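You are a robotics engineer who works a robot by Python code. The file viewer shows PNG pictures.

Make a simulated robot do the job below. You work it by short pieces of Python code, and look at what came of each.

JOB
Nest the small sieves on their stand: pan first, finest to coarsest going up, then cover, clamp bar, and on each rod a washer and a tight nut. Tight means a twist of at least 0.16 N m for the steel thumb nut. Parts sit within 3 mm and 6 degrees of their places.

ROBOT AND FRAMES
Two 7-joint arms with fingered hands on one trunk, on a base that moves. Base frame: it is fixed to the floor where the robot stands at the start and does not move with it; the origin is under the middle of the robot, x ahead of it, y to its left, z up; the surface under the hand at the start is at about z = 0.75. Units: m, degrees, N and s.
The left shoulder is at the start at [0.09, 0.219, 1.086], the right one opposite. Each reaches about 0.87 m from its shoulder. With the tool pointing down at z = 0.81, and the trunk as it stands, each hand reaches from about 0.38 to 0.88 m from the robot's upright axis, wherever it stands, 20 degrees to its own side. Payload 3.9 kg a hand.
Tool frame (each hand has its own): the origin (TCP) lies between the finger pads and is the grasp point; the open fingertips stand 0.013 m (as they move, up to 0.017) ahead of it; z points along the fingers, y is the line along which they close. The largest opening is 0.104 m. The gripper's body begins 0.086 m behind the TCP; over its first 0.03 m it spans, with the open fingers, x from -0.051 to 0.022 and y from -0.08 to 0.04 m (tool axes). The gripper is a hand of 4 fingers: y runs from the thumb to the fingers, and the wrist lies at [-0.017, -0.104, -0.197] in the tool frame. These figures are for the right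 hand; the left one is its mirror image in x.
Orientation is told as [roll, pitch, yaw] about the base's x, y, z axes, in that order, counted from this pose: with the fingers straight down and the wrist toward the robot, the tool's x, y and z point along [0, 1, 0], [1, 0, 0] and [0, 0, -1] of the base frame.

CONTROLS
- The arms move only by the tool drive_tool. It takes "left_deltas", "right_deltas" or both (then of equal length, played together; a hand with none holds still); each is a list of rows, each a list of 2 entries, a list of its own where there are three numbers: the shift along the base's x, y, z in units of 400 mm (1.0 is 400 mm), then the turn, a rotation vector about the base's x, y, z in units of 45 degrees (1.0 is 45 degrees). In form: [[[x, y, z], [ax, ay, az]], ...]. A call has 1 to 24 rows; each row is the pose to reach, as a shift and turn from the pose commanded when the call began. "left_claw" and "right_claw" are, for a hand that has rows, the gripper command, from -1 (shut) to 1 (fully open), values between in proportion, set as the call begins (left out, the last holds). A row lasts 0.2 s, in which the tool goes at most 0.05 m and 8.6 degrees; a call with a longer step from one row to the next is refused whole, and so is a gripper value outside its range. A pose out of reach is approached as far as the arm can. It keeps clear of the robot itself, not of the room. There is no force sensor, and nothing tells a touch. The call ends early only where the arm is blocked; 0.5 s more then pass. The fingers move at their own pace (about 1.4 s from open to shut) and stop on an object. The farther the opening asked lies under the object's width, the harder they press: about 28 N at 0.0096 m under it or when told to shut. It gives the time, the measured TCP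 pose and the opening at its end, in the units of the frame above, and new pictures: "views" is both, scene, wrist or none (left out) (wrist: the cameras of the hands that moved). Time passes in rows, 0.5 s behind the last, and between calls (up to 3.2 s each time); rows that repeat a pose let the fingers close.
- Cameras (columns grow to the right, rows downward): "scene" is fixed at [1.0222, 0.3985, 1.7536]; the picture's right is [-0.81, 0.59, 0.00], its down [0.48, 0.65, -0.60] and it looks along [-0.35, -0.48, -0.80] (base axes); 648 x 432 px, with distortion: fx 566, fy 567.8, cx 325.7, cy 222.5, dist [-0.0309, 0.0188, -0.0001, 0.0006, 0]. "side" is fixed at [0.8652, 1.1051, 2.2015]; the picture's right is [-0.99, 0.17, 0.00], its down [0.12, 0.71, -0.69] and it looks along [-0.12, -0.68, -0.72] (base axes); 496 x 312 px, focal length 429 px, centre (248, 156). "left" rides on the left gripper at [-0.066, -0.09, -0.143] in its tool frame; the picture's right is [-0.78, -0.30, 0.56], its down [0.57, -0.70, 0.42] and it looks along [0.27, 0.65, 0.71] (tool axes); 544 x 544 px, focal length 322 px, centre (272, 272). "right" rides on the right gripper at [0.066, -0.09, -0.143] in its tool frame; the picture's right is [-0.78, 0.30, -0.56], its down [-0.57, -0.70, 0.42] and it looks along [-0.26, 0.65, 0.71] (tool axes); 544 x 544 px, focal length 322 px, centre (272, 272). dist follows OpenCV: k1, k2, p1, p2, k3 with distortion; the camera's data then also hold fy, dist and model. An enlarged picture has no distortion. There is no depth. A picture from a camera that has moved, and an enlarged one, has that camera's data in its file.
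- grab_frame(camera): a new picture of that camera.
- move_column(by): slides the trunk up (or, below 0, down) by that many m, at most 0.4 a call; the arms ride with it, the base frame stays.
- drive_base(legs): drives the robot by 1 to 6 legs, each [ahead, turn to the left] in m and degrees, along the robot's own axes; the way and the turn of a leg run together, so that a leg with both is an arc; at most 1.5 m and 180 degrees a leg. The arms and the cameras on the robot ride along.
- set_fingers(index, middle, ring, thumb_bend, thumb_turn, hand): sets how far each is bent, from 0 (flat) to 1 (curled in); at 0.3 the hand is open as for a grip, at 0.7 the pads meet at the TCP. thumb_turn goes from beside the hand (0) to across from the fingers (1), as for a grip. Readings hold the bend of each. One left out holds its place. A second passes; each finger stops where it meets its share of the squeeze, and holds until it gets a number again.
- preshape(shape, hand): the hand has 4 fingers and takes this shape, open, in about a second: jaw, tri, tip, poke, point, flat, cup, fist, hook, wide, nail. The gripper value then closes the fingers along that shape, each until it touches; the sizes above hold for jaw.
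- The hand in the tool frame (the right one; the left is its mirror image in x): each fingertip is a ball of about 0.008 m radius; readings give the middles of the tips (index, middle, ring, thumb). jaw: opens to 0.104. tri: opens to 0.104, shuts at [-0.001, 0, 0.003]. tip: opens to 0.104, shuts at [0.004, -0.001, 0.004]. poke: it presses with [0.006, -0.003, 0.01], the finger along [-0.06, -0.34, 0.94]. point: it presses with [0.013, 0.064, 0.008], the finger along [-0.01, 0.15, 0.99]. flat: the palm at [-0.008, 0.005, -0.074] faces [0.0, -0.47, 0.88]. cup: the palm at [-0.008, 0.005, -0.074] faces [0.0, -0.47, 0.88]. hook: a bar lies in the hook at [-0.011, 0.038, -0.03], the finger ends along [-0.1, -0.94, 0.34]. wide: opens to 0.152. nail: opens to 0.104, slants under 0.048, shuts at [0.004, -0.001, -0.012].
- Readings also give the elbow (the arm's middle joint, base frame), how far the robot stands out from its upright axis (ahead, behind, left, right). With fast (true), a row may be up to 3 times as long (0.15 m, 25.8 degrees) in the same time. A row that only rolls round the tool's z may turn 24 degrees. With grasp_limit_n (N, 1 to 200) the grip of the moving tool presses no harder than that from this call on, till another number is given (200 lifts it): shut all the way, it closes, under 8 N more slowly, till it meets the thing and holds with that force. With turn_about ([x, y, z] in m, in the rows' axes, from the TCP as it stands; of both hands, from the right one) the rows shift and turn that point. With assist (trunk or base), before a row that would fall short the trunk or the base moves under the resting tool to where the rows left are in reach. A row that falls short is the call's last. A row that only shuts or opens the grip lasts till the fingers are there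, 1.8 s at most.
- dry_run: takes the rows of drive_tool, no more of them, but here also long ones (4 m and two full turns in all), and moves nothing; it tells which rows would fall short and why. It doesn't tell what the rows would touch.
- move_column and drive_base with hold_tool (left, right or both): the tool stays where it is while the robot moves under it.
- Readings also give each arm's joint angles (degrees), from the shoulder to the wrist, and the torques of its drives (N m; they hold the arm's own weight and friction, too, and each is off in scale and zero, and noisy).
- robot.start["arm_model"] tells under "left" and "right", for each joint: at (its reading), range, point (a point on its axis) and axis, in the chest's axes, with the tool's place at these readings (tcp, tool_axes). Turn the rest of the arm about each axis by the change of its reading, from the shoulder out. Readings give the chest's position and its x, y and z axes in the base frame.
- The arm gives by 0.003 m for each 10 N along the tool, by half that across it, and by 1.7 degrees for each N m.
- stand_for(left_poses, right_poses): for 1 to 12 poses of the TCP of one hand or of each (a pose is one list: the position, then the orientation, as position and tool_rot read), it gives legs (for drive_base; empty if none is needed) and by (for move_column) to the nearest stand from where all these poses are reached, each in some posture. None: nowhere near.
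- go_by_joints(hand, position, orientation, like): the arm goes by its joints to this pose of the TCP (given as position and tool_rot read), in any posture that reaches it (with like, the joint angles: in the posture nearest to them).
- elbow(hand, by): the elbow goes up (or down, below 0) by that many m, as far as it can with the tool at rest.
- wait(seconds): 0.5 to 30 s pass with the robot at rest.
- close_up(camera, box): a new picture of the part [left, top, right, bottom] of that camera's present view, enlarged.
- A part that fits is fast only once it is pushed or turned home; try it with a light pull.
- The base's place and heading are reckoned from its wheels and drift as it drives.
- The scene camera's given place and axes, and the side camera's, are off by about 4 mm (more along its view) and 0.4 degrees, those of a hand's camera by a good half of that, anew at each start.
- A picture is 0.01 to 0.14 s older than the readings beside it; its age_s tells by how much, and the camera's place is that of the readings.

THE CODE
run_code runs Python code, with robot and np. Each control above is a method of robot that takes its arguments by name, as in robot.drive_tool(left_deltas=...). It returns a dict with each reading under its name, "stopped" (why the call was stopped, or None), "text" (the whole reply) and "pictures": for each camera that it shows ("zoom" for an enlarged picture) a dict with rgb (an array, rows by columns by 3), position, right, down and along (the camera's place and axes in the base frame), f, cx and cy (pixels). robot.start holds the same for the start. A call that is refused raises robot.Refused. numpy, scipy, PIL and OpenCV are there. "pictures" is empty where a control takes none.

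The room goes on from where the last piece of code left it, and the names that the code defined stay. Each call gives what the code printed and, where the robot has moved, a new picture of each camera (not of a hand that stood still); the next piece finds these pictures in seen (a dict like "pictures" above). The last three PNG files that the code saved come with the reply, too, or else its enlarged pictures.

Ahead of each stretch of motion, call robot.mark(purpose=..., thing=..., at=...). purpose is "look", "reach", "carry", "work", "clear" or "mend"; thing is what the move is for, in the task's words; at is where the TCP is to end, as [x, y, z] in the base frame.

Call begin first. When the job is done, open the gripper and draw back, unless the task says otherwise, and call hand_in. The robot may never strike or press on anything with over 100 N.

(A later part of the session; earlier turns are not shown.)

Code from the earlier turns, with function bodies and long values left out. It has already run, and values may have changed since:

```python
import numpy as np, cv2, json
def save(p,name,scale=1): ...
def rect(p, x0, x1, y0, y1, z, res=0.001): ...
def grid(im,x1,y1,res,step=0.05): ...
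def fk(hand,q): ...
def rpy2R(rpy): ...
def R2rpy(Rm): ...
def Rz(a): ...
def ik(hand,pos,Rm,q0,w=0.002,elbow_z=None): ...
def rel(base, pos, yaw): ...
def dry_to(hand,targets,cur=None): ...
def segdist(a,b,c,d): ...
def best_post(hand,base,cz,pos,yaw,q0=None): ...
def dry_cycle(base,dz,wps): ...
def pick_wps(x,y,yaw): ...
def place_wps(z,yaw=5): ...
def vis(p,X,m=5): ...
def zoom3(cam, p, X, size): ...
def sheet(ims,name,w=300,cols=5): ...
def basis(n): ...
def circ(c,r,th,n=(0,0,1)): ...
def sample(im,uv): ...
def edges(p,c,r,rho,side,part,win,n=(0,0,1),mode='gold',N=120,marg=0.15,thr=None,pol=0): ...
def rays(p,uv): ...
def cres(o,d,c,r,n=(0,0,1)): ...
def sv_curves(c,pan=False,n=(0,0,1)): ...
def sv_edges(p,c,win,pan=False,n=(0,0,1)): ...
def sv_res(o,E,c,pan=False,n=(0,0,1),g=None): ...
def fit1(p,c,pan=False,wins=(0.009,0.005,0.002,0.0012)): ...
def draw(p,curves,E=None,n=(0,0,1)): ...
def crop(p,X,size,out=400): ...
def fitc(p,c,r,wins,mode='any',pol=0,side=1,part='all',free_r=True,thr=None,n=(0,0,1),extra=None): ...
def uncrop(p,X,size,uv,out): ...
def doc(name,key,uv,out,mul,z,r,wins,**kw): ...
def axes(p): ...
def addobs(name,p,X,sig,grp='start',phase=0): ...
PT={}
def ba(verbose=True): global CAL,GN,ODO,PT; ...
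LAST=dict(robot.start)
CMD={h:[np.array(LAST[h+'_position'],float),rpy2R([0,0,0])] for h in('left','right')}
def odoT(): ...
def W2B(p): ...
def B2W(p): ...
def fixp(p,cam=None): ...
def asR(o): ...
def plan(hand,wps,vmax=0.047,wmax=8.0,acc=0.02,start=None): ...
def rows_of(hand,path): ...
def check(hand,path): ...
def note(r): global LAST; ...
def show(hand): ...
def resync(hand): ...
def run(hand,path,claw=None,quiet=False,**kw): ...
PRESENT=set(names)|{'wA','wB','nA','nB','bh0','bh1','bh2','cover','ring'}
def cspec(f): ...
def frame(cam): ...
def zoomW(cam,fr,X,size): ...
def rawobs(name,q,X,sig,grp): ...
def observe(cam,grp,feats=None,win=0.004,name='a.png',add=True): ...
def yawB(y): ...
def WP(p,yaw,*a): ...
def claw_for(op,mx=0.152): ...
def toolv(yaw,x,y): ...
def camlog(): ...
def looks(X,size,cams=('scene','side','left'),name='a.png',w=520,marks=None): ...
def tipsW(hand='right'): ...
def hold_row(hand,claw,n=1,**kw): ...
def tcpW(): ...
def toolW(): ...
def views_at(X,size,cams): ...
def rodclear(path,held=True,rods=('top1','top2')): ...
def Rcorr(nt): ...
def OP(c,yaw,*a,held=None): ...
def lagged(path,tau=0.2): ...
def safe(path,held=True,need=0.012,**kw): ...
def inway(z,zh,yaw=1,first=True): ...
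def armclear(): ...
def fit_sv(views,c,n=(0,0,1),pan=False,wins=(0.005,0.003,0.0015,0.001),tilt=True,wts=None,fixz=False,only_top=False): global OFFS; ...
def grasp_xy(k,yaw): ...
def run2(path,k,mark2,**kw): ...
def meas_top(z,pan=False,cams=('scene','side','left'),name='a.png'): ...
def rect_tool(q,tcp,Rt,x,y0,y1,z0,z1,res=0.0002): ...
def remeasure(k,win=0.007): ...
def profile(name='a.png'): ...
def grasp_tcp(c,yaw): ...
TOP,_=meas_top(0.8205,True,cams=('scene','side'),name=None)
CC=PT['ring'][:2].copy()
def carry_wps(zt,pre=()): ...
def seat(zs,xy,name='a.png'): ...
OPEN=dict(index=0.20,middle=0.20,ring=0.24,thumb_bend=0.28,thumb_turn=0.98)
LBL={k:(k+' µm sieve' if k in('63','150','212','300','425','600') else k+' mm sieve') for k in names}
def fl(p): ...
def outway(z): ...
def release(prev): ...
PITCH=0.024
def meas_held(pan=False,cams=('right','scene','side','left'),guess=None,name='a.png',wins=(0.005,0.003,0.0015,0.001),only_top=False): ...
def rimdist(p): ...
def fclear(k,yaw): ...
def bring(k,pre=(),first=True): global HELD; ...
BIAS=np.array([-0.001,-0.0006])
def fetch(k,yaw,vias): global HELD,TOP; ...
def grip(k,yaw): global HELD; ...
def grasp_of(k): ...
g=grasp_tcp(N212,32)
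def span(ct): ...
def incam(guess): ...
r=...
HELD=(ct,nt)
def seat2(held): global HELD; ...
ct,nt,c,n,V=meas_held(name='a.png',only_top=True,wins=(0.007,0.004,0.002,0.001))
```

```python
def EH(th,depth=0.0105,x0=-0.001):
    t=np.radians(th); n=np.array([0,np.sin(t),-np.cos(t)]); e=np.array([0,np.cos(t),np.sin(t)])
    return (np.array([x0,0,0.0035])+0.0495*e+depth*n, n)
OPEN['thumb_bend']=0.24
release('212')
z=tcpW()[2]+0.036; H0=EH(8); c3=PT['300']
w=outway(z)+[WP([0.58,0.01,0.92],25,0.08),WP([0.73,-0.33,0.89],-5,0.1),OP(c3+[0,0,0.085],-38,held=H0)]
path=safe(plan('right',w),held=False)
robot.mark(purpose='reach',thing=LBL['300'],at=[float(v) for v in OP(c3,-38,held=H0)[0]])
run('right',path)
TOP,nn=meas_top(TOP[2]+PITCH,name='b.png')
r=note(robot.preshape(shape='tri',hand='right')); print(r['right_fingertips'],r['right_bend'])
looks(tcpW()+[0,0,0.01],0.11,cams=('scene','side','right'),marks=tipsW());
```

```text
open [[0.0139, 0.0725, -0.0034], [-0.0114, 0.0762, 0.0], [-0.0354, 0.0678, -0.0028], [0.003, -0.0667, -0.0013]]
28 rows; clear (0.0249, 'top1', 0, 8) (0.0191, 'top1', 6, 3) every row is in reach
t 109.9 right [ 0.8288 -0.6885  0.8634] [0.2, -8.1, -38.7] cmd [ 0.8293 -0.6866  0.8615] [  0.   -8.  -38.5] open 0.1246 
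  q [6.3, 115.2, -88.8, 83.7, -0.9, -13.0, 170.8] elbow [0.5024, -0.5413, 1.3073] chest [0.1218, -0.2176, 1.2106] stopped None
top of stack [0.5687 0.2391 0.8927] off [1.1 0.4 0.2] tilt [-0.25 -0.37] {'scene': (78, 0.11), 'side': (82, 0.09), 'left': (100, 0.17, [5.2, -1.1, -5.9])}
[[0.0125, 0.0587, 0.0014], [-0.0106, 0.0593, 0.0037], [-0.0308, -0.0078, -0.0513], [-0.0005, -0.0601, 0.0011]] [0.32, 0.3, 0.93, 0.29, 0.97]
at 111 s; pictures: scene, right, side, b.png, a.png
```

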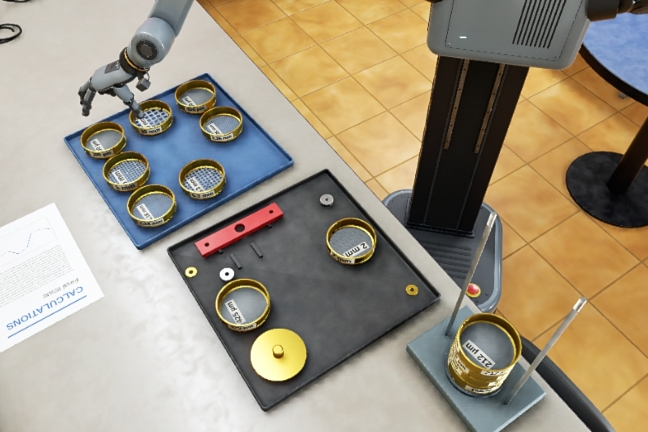

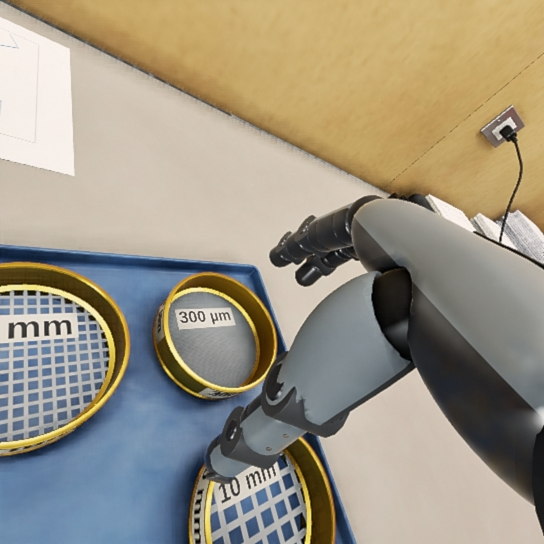

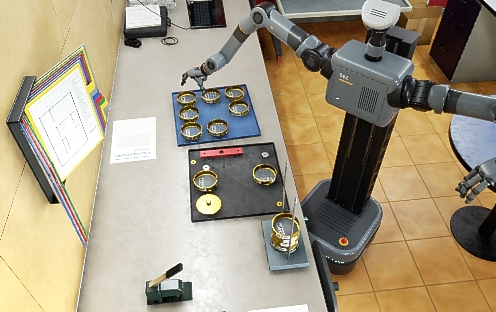

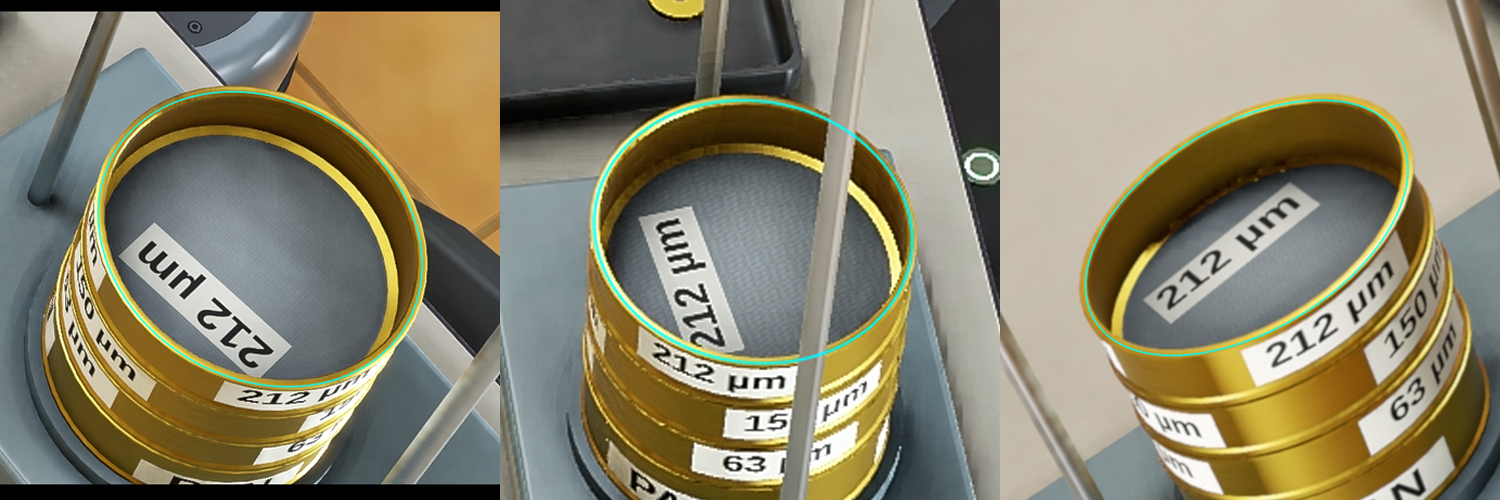

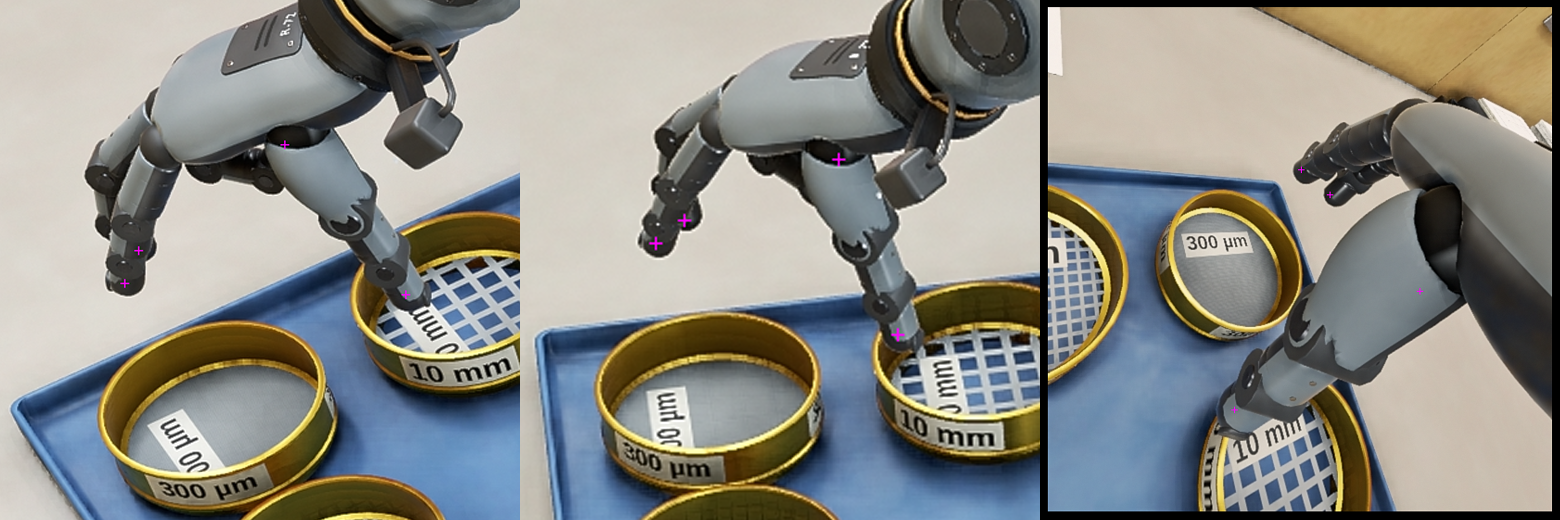

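```python
CL30=claw_for(0.030,0.104)
path=plan('right',[OP(c3+[0,0,0.03],-38,0.002,0.011,held=H0),OP(c3,-38,0,0.012,held=H0)]); print(len(path),check('right',path))
r=run('right',path,claw=CL30); print(r['right_fingertips'])
r=hold_row('right',-1,n=3); print(r['right_fingertips'],r['right_bend'])
HELD=H0
ct,nt,c,n,V=meas_held(cams=('right','scene','side'),guess=H0,name='b.png')
robot.mark(purpose='carry',thing=LBL['300'],at=[float(v) for v in OP([CC[0],CC[1],TOP[2]+PITCH],0)[0]])
p,Rm=CMD['right']; r=run('right',plan('right',[(p+[0,0,0.03],Rm,0,0.008)])); print(r['right_fingertips'])
PRESENT.discard('300')
def meas_sag(cams=('right','scene','side'),name='a.png',ths=(4,9,14,19,25),only_top=False):
    V=views_at(tcpW()+toolW()@EH(14)[0]-[0,0,0.012],0.08,cams); best=None
    for th in ths:
        g=EH(th); c,n,EE,info=fit_sv(V,tcpW()+toolW()@g[0],toolW()@g[1],False,(0.005,0.003,0.0015,0.001),only_top=only_top)
        sc=sum(v[0] for v in info.values())
        if best is None or sc>best[0]: best=(sc,c,n,EE,info,dict(OFFS))
    sc,c,n,EE,info,of=best; ct=toolW().T@(c-tcpW()); nt=toolW().T@n
    print('held: world',c,'tilt',np.round(np.degrees(np.arcsin(n[:2])),2),'tool mm',np.round(ct*1000,1),'tool tilt',np.round(np.degrees(np.arcsin(nt[:2])),1),'\n    ',info)
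    if name: sheet([crop(dict(V[k],rgb=draw(V[k],sv_curves(c+of[k],False,n),EE[k],n)),c-[0,0,0.012],0.085,420) for k in V],name,420,len(V))
    return ct,nt,c,n,V
ct,nt,c,n,V=meas_sag()
```

```text
8 every row is in reach
t 112.9 right [ 0.8287 -0.6867  0.7767] [0.1, -8.2, -38.6] cmd [ 0.8293 -0.6866  0.7765] [  0.   -8.  -38.5] open 0.031 
  q [3.8, 100.3, -87.0, 71.8, -3.9, -16.0, 173.5] elbow [0.5183, -0.5493, 1.2355] chest [0.1219, -0.2177, 1.2106] stopped None
[[0.0091, 0.0207, 0.0038], [-0.011, 0.0213, 0.0034], [-0.0296, -0.0096, -0.0544], [0.0, -0.0228, 0.0018]]
t 115.1 right [ 0.8287 -0.6865  0.7767] [0.1, -8.2, -38.6] cmd [ 0.8293 -0.6866  0.7765] [  0.   -8.  -38.5] open 0.0 
  q [3.8, 100.3, -87.0, 71.8, -3.9, -16.1, 173.5] elbow [0.5183, -0.5493, 1.2355] chest [0.1219, -0.2177, 1.2106] stopped None
[[0.0067, 0.0046, 0.0035], [-0.011, 0.0051, 0.0036], [-0.0303, -0.0071, -0.0596], [-0.0002, -0.0092, 0.0017]] [0.71, 0.71, 0.99, 0.68, 1.0]
held: world [ 0.8683 -0.7097  0.7834] tilt [ 0.3  -0.83] tool mm [-3.1 49.  -0.1] tool tilt [-0.5  8.7] 
     {'right': (68, 0.07, [-0.4, -0.6, 0.5]), 'scene': (82, 0.11), 'side': (105, 0.28)}
t 116.2 right [ 0.8286 -0.6872  0.8071] [0.1, -8.1, -38.6] cmd [ 0.8293 -0.6866  0.8065] [  0.   -8.  -38.5] open 0.0 
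  q [3.6, 105.9, -86.7, 76.8, -3.1, -15.4, 172.9] elbow [0.5151, -0.546, 1.2619] chest [0.1219, -0.2177, 1.2106] stopped None
[[0.0067, 0.0046, 0.0035], [-0.0107, 0.0047, 0.0044], [-0.03, -0.0044, -0.0642], [-0.0002, -0.0092, 0.0017]]
held: world [ 0.868  -0.7042  0.8138] tilt [ 3.67 -5.14] tool mm [ 1.  45.4 -1. ] tool tilt [-1.8 14.1] 
     {'right': (74, 0.15, [-5.8, -3.2, 0.5]), 'scene': (92, 0.27), 'side': (109, 0.6)}
at 116 s; pictures: scene, right, side, b.png, a.png
```

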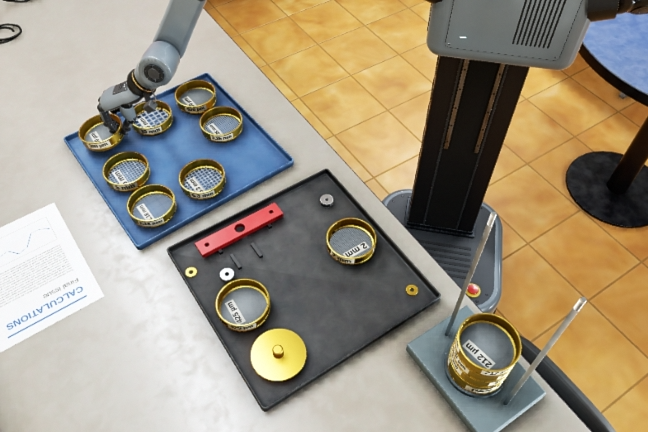

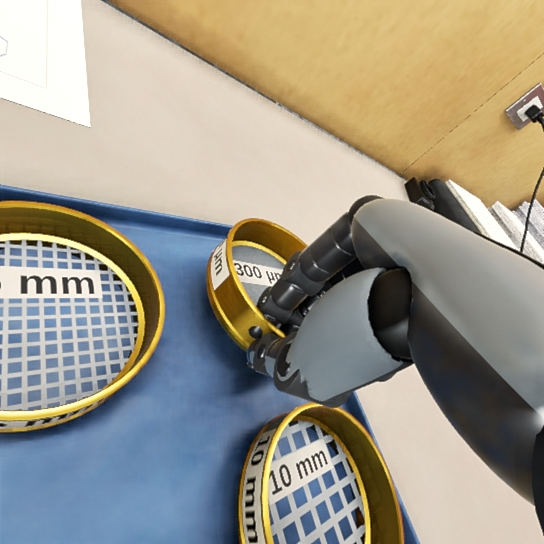

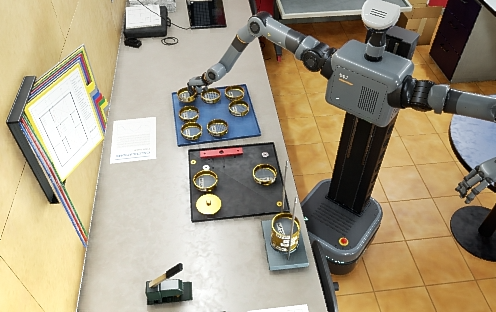

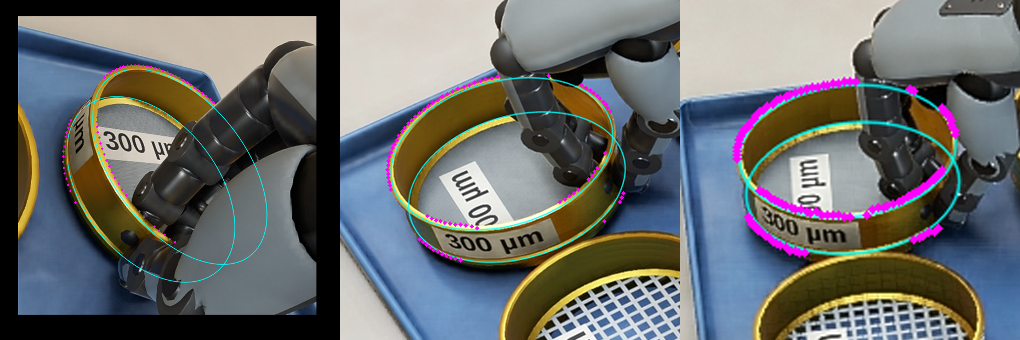

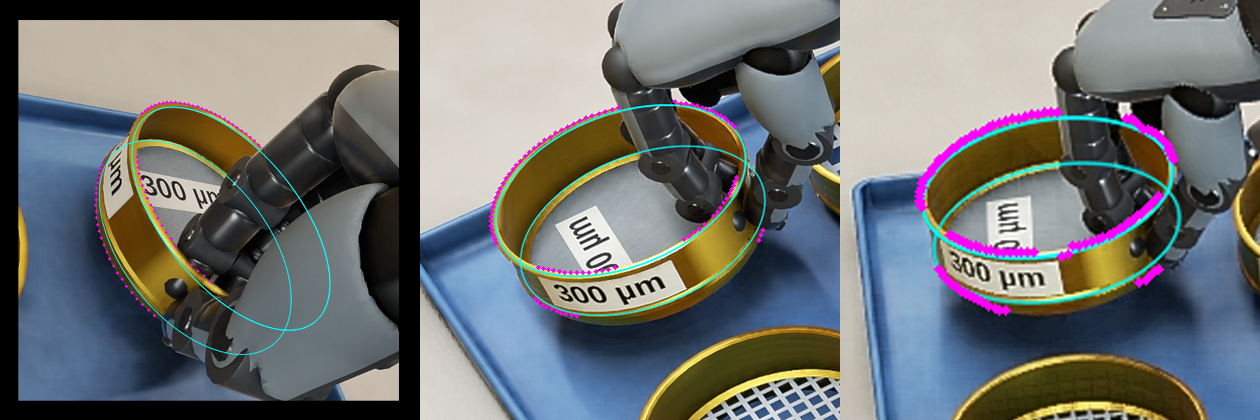

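```python
def meas_sag(cams=('right','scene','side'),name='a.png',ths=(9,14,19),only_top=True,extra=()):
    V=views_at(tcpW()+toolW()@EH(14)[0]-[0,0,0.012],0.08,cams); best=None
    for g in [EH(th,x0=-0.003) for th in ths]+list(extra):
        c,n,EE,info=fit_sv(V,tcpW()+toolW()@g[0],toolW()@g[1],False,(0.005,0.003,0.002,0.0012,0.001),only_top=only_top)
        sc=sum(v[0] for v in info.values())-60*sum(v[1] or 0 for v in info.values())-3000*np.linalg.norm(OFFS.get('right',0))
        if best is None or sc>best[0]: best=(sc,c,n,EE,info,dict(OFFS))
    sc,c,n,EE,info,of=best; ct=toolW().T@(c-tcpW()); nt=toolW().T@n
    print('held: world',c,'tilt',np.round(np.degrees(np.arcsin(n[:2])),2),'tool mm',np.round(ct*1000,1),'tool tilt',np.round(np.degrees(np.arcsin(nt[:2])),1),'\n    ',info)
    if name: sheet([crop(dict(V[k],rgb=draw(V[k],sv_curves(c+of[k],False,n),EE[k],n)),c-[0,0,0.012],0.085,400) for k in V],name,400,len(V))
    return ct,nt,c,n,V
ct,nt,c,n,V=meas_sag(name='b.png'); HELD=(ct,nt); incam(HELD)
path=plan('right',[OP([c[0],c[1],0.85],-36,0,0.008)]); print(len(path),check('right',path))
r=run('right',path); print(r['right_fingertips'])
ct,nt,c,n,V=meas_sag(extra=[HELD]); HELD=(ct,nt); incam(HELD)
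```

```text
held: world [ 0.8682 -0.7049  0.8132] tilt [ 3.8  -5.03] tool mm [ 0.6 45.9 -0.3] tool tilt [-1.6 14.1] 
     {'right': (53, 0.06, [-3.7, -4.5, -1.0]), 'scene': (79, 0.2), 'side': (85, 0.6)}
in camera [ 13.3    5.13 215.17] [ 36.  -32.1 -30.9] {'right': (55, 0.05)}
6 every row is in reach
t 118.1 right [ 0.8292 -0.6899  0.8384] [-1.9, -14.4, -36.4] cmd [ 0.829  -0.6885  0.8386] [ -1.7 -14.1 -36.3] open 0.0 
  q [2.9, 110.8, -86.3, 83.2, -5.6, -23.1, 173.0] elbow [0.5087, -0.5427, 1.2878] chest [0.1221, -0.2178, 1.2106] stopped None
[[0.0067, 0.0046, 0.0035], [-0.0107, 0.0047, 0.0044], [-0.03, -0.0044, -0.0642], [-0.0002, -0.0092, 0.0017]]
held: world [ 0.8699 -0.7112  0.8463] tilt [0.49 0.78] tool mm [-3.4 50.   4.7] tool tilt [-0.7 14. ] 
     {'right': (52, 0.05, [-1.2, -0.5, 1.7]), 'scene': (77, 0.11), 'side': (87, 0.3)}
in camera [ 13.12   5.22 215.08] [ 36.1 -32.3 -30.6] {'right': (55, 0.05)}
at 118 s; pictures: scene, right, side, b.png, a.png
```

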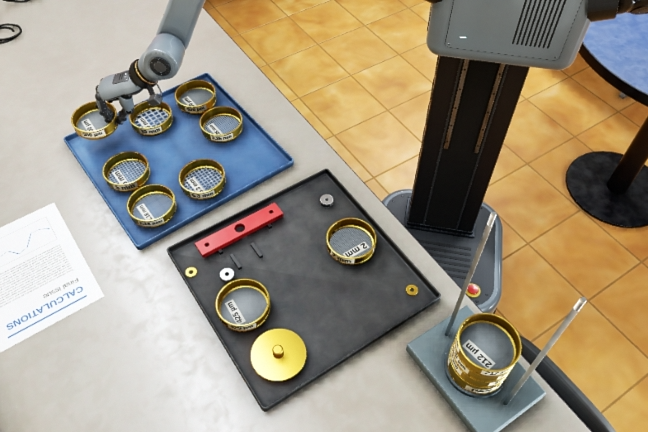

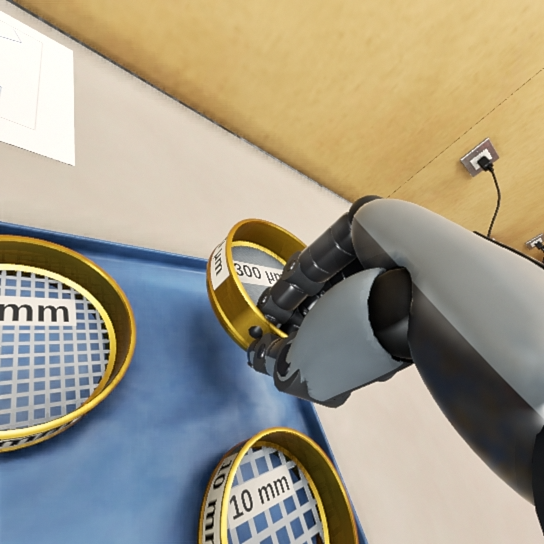

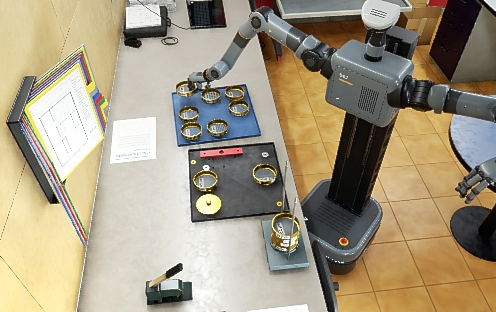

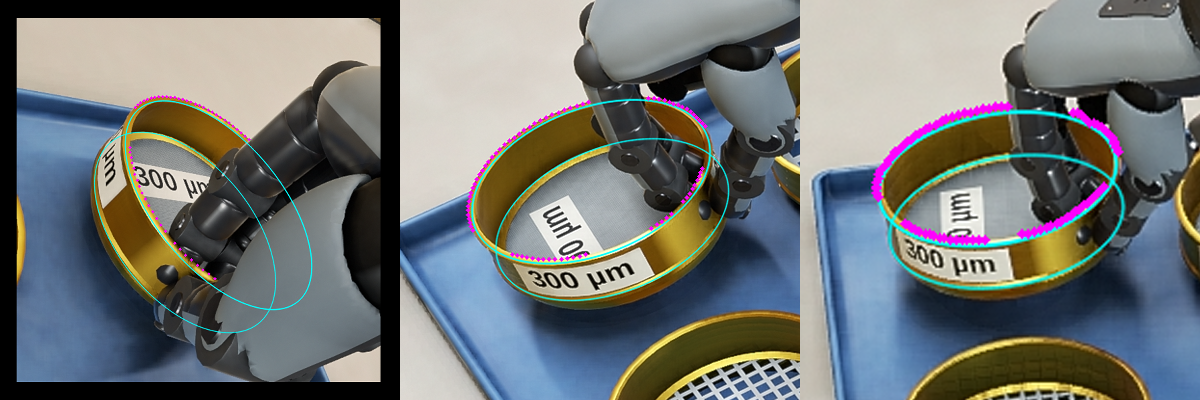

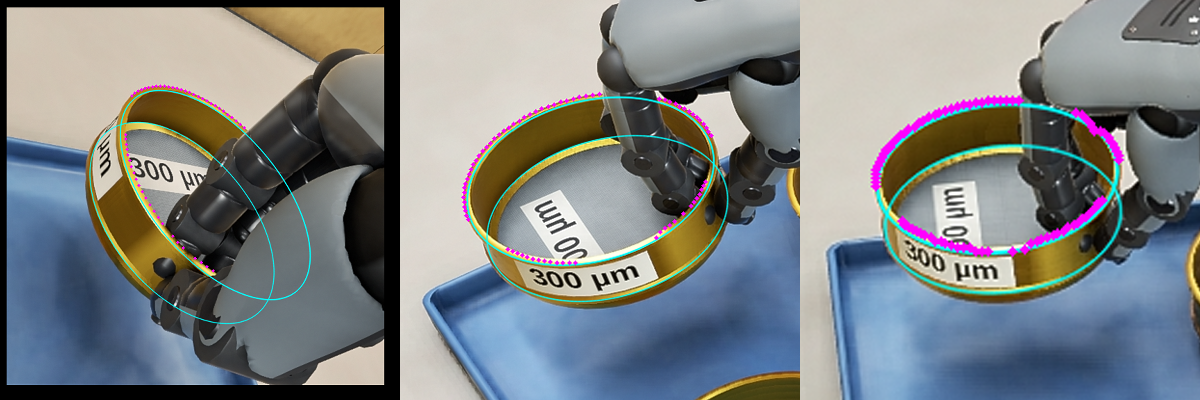

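```python
SPH=np.array([(0.009,0.021,0.004,0.009),(0.013,0.04,-0.025,0.011),(-0.011,0.048,-0.032,0.011),(-0.036,0.036,-0.042,0.012),(0.013,0.035,-0.055,0.012),(-0.039,0.035,-0.06,0.012),(0.012,0.03,-0.085,0.013),(-0.038,0.03,-0.085,0.013),
     (-0.013,0.005,-0.105,0.038),(-0.014,-0.025,-0.13,0.038),(-0.017,-0.065,-0.155,0.042),(-0.017,-0.104,-0.197,0.05),(0.066,-0.09,-0.143,0.03),(0,-0.03,-0.005,0.012),(0.003,-0.035,-0.06,0.022)])
PY=10
def in_wps(z,zh,xy):
    return [OP([0.60,0.035,z],38,0.06),OP([0.472,0.10,z],30,0.06),OP([0.474,0.228,z],16,0.05,0.038),OP([xy[0],xy[1],z],PY,0.012,0.035),OP([xy[0],xy[1],zh],PY,0,0.015)]
zs=TOP[2]+PITCH
path=safe(plan('right',[OP([0.77,-0.33,0.90],0,0.1)]+in_wps(zs+0.026,zs+0.014,TOP)))
r=run('right',path); print(armclear(),r['right_fingertips'])
ct,nt,c,n,V=meas_held(only_top=True); incam((ct,nt)); print('off at skirt',((c-0.028*n)[:2]-TOP[:2])*1000)
```

```text
27 rows; clear (0.0209, 'top1', 25, 15) (0.0153, 'top1', 25, 15) right hand would fall short: row 7, 8, 9, 10, 11, 12 (row 7: joint 3, 4 at its end (1 is at the shoulder); short by 0.036 m and 3.0 degrees; another posture of the arm reaches the last pose; with assist the robot looks for a place from which the rows are in reach)
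Traceback (most recent call last):
  File "code59", line 8, in <module>
    path=safe(plan('right',[OP([0.77,-0.33,0.90],0,0.1)]+in_wps(zs+0.026,zs+0.014,TOP)))
  File "code30", line 10, in safe
    if min(a[0],b[0])<need or not c.startswith('every'): raise RuntimeError('path not safe')
                                                         ^^^^^^^^^^^^^^^^^^^^^^^^^^^^^^^^^^^
RuntimeError: path not safe
at 118 s; pictures: scene, side
```

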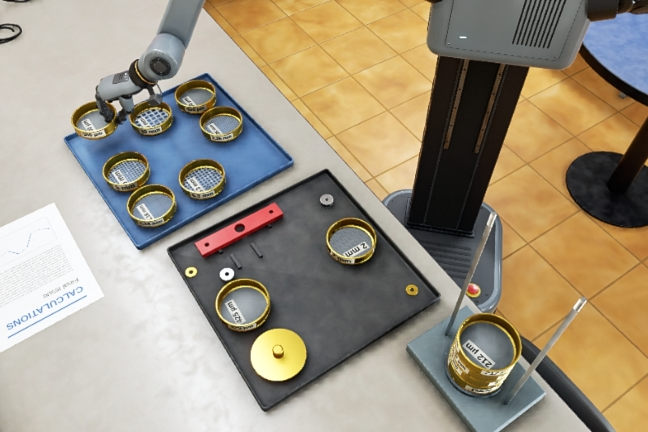

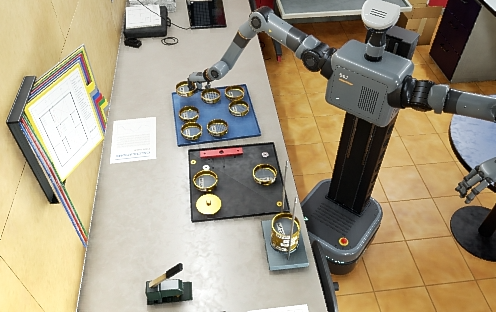

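```python
def tryp(w,**k):
    path=plan('right',w,**k); print(len(path),rodclear(path),rodclear(lagged(path)),check('right',path)[:150]); return path
z=zs+0.026; zh=zs+0.014
for PY,a,b,cc,d in [(15,(0.86,-0.33,0),(0.70,0.03,25),(0.475,0.085,22),(0.472,0.222,18)),(15,(0.86,-0.33,5),(0.72,0.04,40),(0.475,0.085,32),(0.472,0.222,22)),(10,(0.86,-0.33,-5),(0.70,0.03,10),(0.475,0.085,10),(0.472,0.228,10))]:
    tryp([OP([a[0],a[1],0.90],a[2],0.12),OP([b[0],b[1],z],b[2],0.1),OP([cc[0],cc[1],z],cc[2],0.06),OP([d[0],d[1],z],d[2],0.05,0.036),OP([TOP[0],TOP[1],z],PY,0.012,0.03),OP([TOP[0],TOP[1],zh],PY,0,0.015)])
for sp,yw in [((0.475,0.10),30),((0.472,0.222),20),((0.568,0.239),15)]:
    pp,RR=OP([sp[0],sp[1],z],yw)[:2]; Rb=Rz(41.7); 
    for ez in (-0.25,-0.1,0.05):
        q,e,er,pts=ik('right',Rb.T@(pp-np.array([0.121,-0.216,1.211])),Rb.T@RR,np.array([56,2,-57,70,10,-98,100.]),elbow_z=ez); print(sp,ez,np.round(q),round(e,4),Rb@pts[3]+[0.121,-0.216,1.211])
```

```text
29 (0.0199, 'top1', 27, 15) (0.0149, 'top1', 27, 15) every row is in reach
29 (0.0199, 'top1', 27, 15) (0.0151, 'top1', 27, 15) every row is in reach
29 (0.0209, 'top1', 27, 15) (0.0164, 'top1', 27, 15) every row is in reach
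(0.475, 0.1) -0.25 [  27.   21.  -70.  125.  -21. -111.   81.] 0.0 [ 0.4768 -0.2864  0.9672]
(0.475, 0.1) -0.1 [  61.   35.  -91.  132.   12. -112.  116.] 0.0 [ 0.5838 -0.2318  1.1056]
(0.475, 0.1) 0.05 [  92.   35. -110.  135.   34.  -99.  141.] 0.0 [ 0.5849 -0.1746  1.2506]
(0.472, 0.222) -0.25 [  34.   -7.  -59.   88.  -26. -107.   81.] 0.0 [ 0.3952 -0.1681  0.9806]
(0.472, 0.222) -0.1 [  67.   12.  -83.   98.   21. -111.  116.] 0.0 [ 0.5174 -0.1294  1.105 ]
(0.472, 0.222) 0.05 [  97.   15. -104.  103.   52.  -95.  138.] 0.0 [ 0.5145 -0.0916  1.2482]
(0.568, 0.239) -0.25 [ 37.  -7. -46.  78. -28. -98.  77.] 0.0 [ 0.4056 -0.1553  0.9929]
(0.568, 0.239) -0.1 [  66.   16.  -78.   89.   19. -103.  109.] 0.0 [ 0.5322 -0.1446  1.1054]
(0.568, 0.239) 0.05 [  95.   20. -105.   94.   51.  -88.  131.] 0.0 [ 0.5355 -0.1101  1.2467]
at 118 s; pictures: scene, side
```

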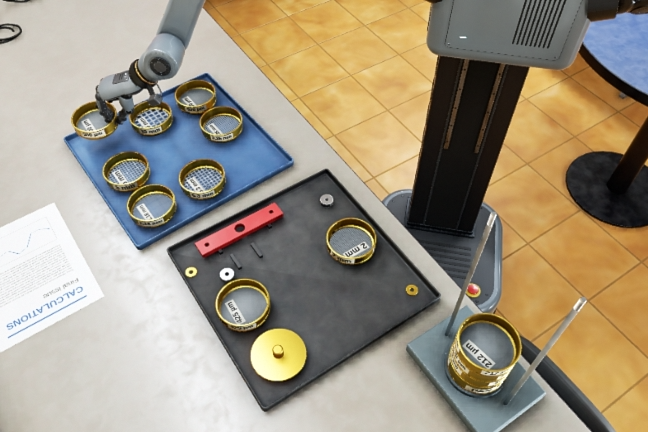

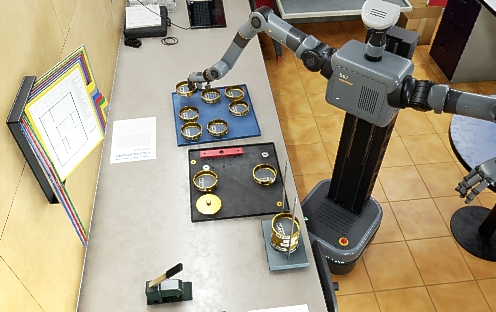

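```python
PY=10
def in_wps(z,zh,xy):
    return [OP([0.475,0.085,z],PY,0.06),OP([0.472,0.230,z],PY,0.05,0.036),OP([xy[0],xy[1],z],PY,0.012,0.03),OP([xy[0],xy[1],zh],PY,0,0.015)]
path=safe(plan('right',[OP([0.86,-0.33,0.90],-5,0.12),OP([0.70,0.03,z],10,0.1)]+in_wps(z,zh,TOP)))
r=run('right',path); print(armclear(),r['right_fingertips'])
ct,nt,c,n,V=meas_held(only_top=True); incam((ct,nt)); print('off at skirt',((c-0.028*n)[:2]-TOP[:2])*1000)
```

```text
29 rows; clear (0.0212, 'top2', 28, 15) (0.0169, 'top1', 28, 15) every row is in reach
t 125.1 right [0.5269 0.2272 0.9233] [-1.0, -14.1, 9.5] cmd [0.5251 0.2276 0.9231] [ -0.7 -14.    9.5] open 0.0 
  q [91.2, 15.9, -103.4, 87.7, 50.7, -91.7, 131.6] elbow [0.5273, -0.1016, 1.2252] chest [0.1215, -0.2155, 1.2182] stopped None
[np.float64(0.152), np.float64(0.232)] [[0.0076, 0.0052, 0.0037], [-0.0111, 0.0051, 0.0026], [-0.03, -0.0044, -0.0642], [0.0002, -0.0072, 0.002]]
held: world [0.5693 0.2384 0.9285] tilt [2.1  0.11] tool mm [-4.2 49.9  7. ] tool tilt [-0.9 15.9] 
     {'right': (52, 0.08, [2.1, -1.0, -2.1]), 'scene': (73, 0.11), 'side': (60, 0.09), 'left': (40, 0.06, [-0.6, -0.7, -1.5])}
in camera [ 13.19   7.91 214.55] [ 36.2 -34.2 -28.3] {'right': (50, 0.04)}
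off at skirt [-0.4163 -0.7909]
at 125 s; pictures: scene, right, side, a.png
```

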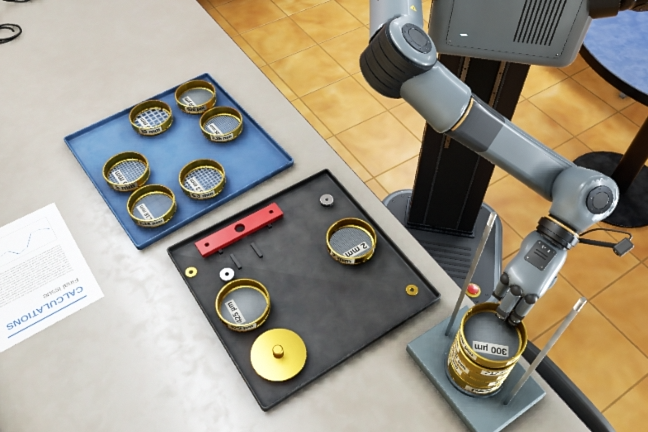

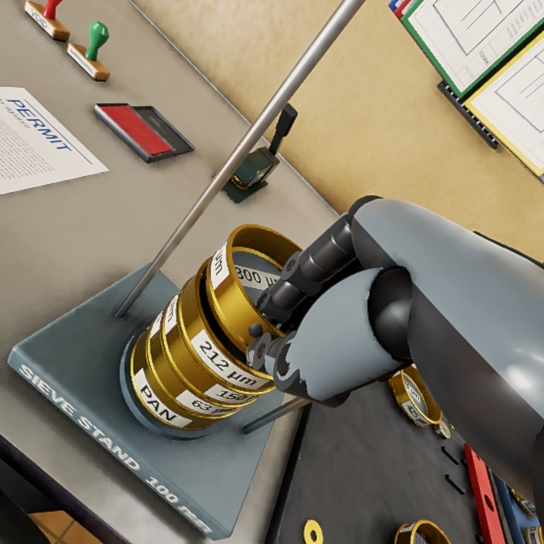

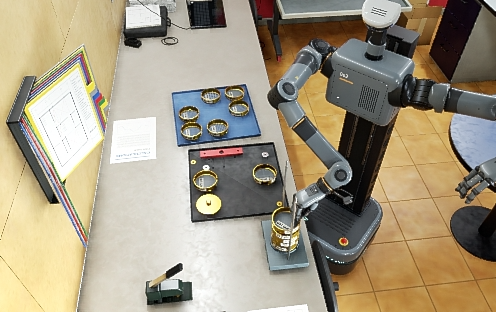

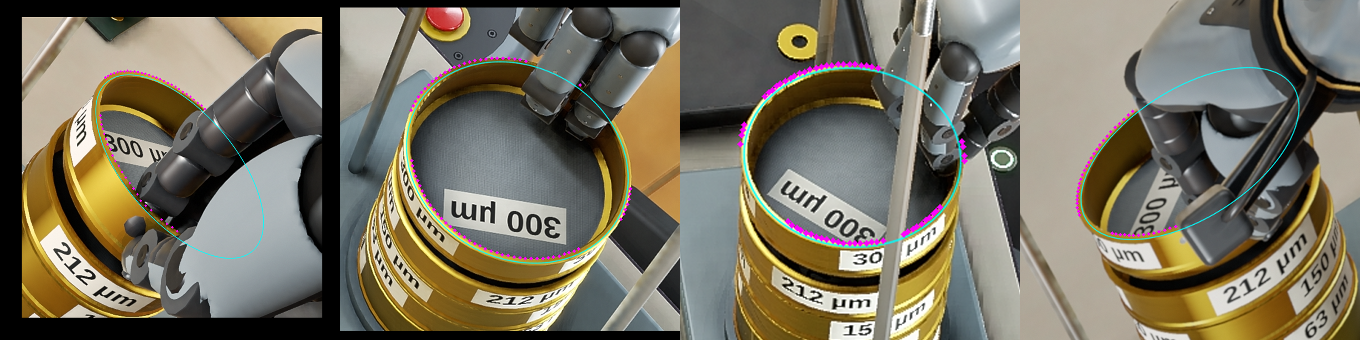

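```python
BIAS=np.array([0.0,0.0])
def seat2(held):
    global HELD
    HELD=held; zs=TOP[2]+PITCH; xy=CC+BIAS; e=(TOP[:2]*2+xy)/3
    path=safe(plan('right',[OP([e[0],e[1],zs+0.009],PY,0.002,0.006),OP([e[0],e[1],zs+0.003],PY,0.002,0.005),OP([xy[0],xy[1],zs-0.0003],PY,0,0.004)]),need=0.011)
    run('right',path,quiet=True)
    ct,nt,c,n,V=meas_held(name='c.png',wins=(0.003,0.002,0.001),only_top=True); d=(c-np.r_[CC,zs])*1000; print('seated, from axis mm',np.round(d,1),'read-cmd z',round((LAST['right_position'][2]-CMD['right'][0][2])*1000,1))
    if d[2]>1.8 or np.degrees(np.linalg.norm(n[:2]))>1.8: raise RuntimeError('not seated')
seat2((ct,nt))
```

```text
5 rows; clear (0.0214, 'top2', 3, 15) (0.0215, 'top2', 4, 15) every row is in reach
held: world [0.5666 0.239  0.9174] tilt [-0.33 -0.2 ] tool mm [-3.6 49.2  5.8] tool tilt [-1.1 15.6] 
     {'right': (51, 0.09, [4.6, -1.3, -2.1]), 'scene': (73, 0.14), 'side': (63, 0.17), 'left': (50, 0.13, [-0.2, -0.4, -1.3])}
seated, from axis mm [-1.   0.4  0.7] read-cmd z 1.4
at 127 s; pictures: scene, right, side, c.png
```

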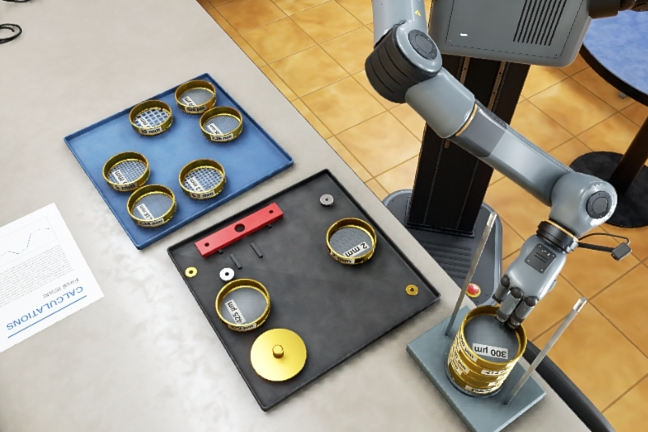

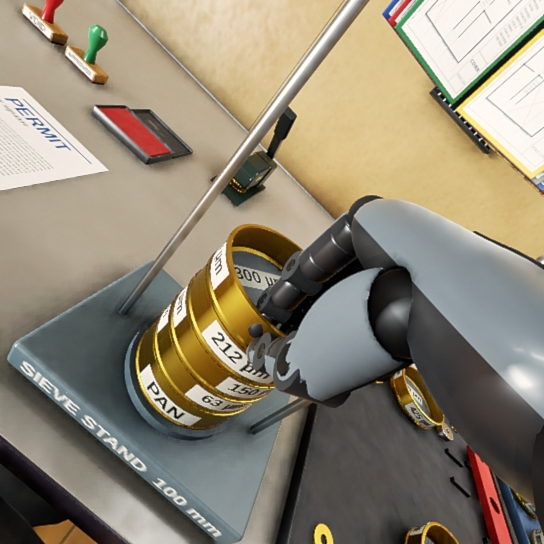

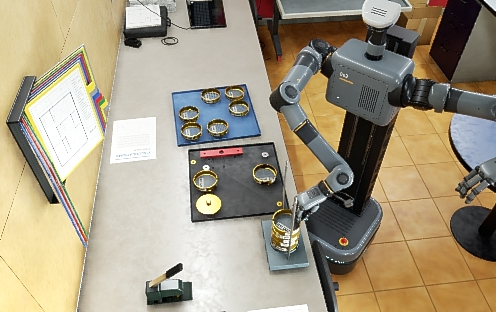

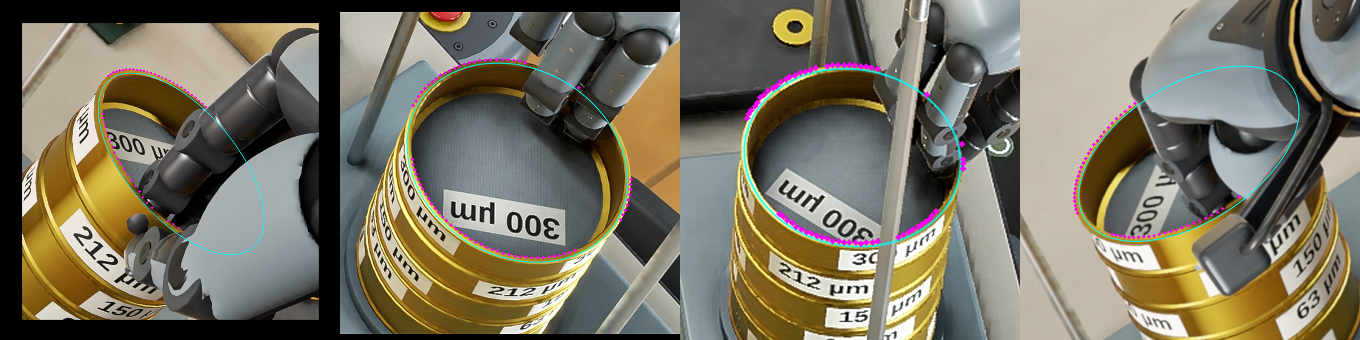

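```python
HP=EH(14,x0=-0.003); HN=(np.array([-0.0035,0.050,0.0052]),EH(14.5)[1])
def releaseE(prev):
    robot.mark(purpose='clear',thing=LBL[prev],at=fl(tcpW()+[-0.05,0,0.035]))
    r=hold_row('right',CL30,n=1,quiet=True); print('open',r['right_opening'],r['right_fingertips'][0],r['right_fingertips'][3])
    if r['right_opening']<0.024: raise RuntimeError('not open')
def out_wps():
    p,Rm=CMD['right']; z=p[2]+0.032; t=tcpW()
    return [(np.r_[p[:2],z],Rm,0.01,0.025),(W2B([0.465,0.205,z+0.003]),Rm,0.04,0.04),(W2B([0.465,0.07,z]),Rm,0.06)]
def fetchE(k,yaw,vias,go=True):
    global HELD,TOP
    c=PT[k]
    w=out_wps()+[OP(*v,held=HP) for v in vias]+[OP(c+[0,0,0.07],yaw,0.03,held=HP),OP(c+[0,0,0.025],yaw,0.002,0.03,held=HP),OP(c,yaw,0,0.012,held=HP)]
    path=safe(plan('right',w),held=False)
    if not go: return
    robot.mark(purpose='reach',thing=LBL[k],at=[float(v) for v in path[-1][0]])
    run('right',path)
    TOP,nn=meas_top(TOP[2]+PITCH,name='b.png')
    if LAST['right_position'][2]-CMD['right'][0][2]>0.0038: raise RuntimeError('hand rests on something')
    gripE(k,yaw)
def gripE(k,yaw):
    global HELD
    r=hold_row('right',-1,n=2,quiet=True); print('shut',r['clock'],r['right_fingertips'],r['right_position'])
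    robot.mark(purpose='carry',thing=LBL[k],at=[float(v) for v in OP([CC[0],CC[1],TOP[2]+PITCH],PY,held=HN)[0]])
    p,Rm=CMD['right']; r=run('right',plan('right',[(p+[0,0,0.052],Rm,0,0.016)]),quiet=True); print('lifted',r['right_fingertips'])
    PRESENT.discard(k)
    ct,nt,c,n,V=meas_held(cams=('right','scene','side'),guess=HN,wins=(0.005,0.003,0.002,0.0012,0.001),only_top=True); incam((ct,nt))
    if np.linalg.norm(ct-HN[0])>0.007 or np.degrees(np.linalg.norm(nt-HN[1]))>6: raise RuntimeError('odd hold')
    HELD=((ct+HN[0])/2+[0,0,0.001],(nt+[0,0.015,0])/np.linalg.norm(nt+[0,0.015,0]))
def bringE(k,vias):
    zs=TOP[2]+PITCH; z=zs+0.026
    w=[OP([v[0][0],v[0][1],z if v[0][2] is None else v[0][2]],*v[1:]) for v in vias]+in_wps(z,zs+0.014,TOP)
    run('right',safe(plan('right',w))); print(armclear())
    ct,nt,c,n,V=meas_held(name=None,only_top=True,wins=(0.005,0.003,0.002,0.0012,0.001)); print('off at skirt',((c-0.028*n)[:2]-TOP[:2])*1000)
    if np.linalg.norm(ct-HELD[0])>0.006 or np.degrees(np.linalg.norm(n[:2]))>5: raise RuntimeError('sieve moved in the hand')
    seat2((ct,nt))
releaseE('300')
fetchE('425',15,[([0.70,0.02,0.93],15,0.08)])
```

```text
open 0.0283 [0.0099, 0.0232, 0.0043] [0.0002, -0.0244, 0.0031]
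18 rows; clear (0.0288, 'top1', 0, 5) (0.0288, 'top1', 0, 5) every row is in reach
t 132.1 right [ 0.7865 -0.1423  0.7772] [-0.1, -14.1, 14.4] cmd [ 0.7867 -0.142   0.7766] [  0.  -14.   14.5] open 0.0284 
  q [64.1, 76.2, -120.8, 102.7, -6.0, -50.9, 140.7] elbow [0.6103, -0.4127, 1.2129] chest [0.1192, -0.2174, 1.2172] stopped None
top of stack [0.567  0.2391 0.9168] off [-0.5  0.4  0. ] tilt [-0.18 -0.4 ] {'scene': (72, 0.12), 'side': (79, 0.1), 'left': (102, 0.2, [3.2, -2.0, -5.8])}
shut 133.9 [[0.007, 0.007, 0.0038], [-0.0101, 0.0069, 0.0041], [-0.0303, -0.0073, -0.0592], [-0.0001, -0.0076, 0.0013]] [0.7862, -0.1424, 0.7773]
lifted [[0.007, 0.007, 0.0038], [-0.0101, 0.0069, 0.0041], [-0.0299, -0.0052, -0.0628], [-0.0001, -0.0076, 0.0013]]
held: world [ 0.8348 -0.1211  0.8374] tilt [2.07 1.66] tool mm [-1.3 52.5  4. ] tool tilt [ 1.1 16.2] 
     {'right': (50, 0.08, [-4.1, -3.2, -0.1]), 'scene': (80, 0.18), 'side': (75, 0.28)}
in camera [ 13.52   5.87 216.03] [ 35.1 -34.3 -29.6] {'right': (50, 0.04)}
at 135 s; pictures: scene, right, side, b.png, a.png
```

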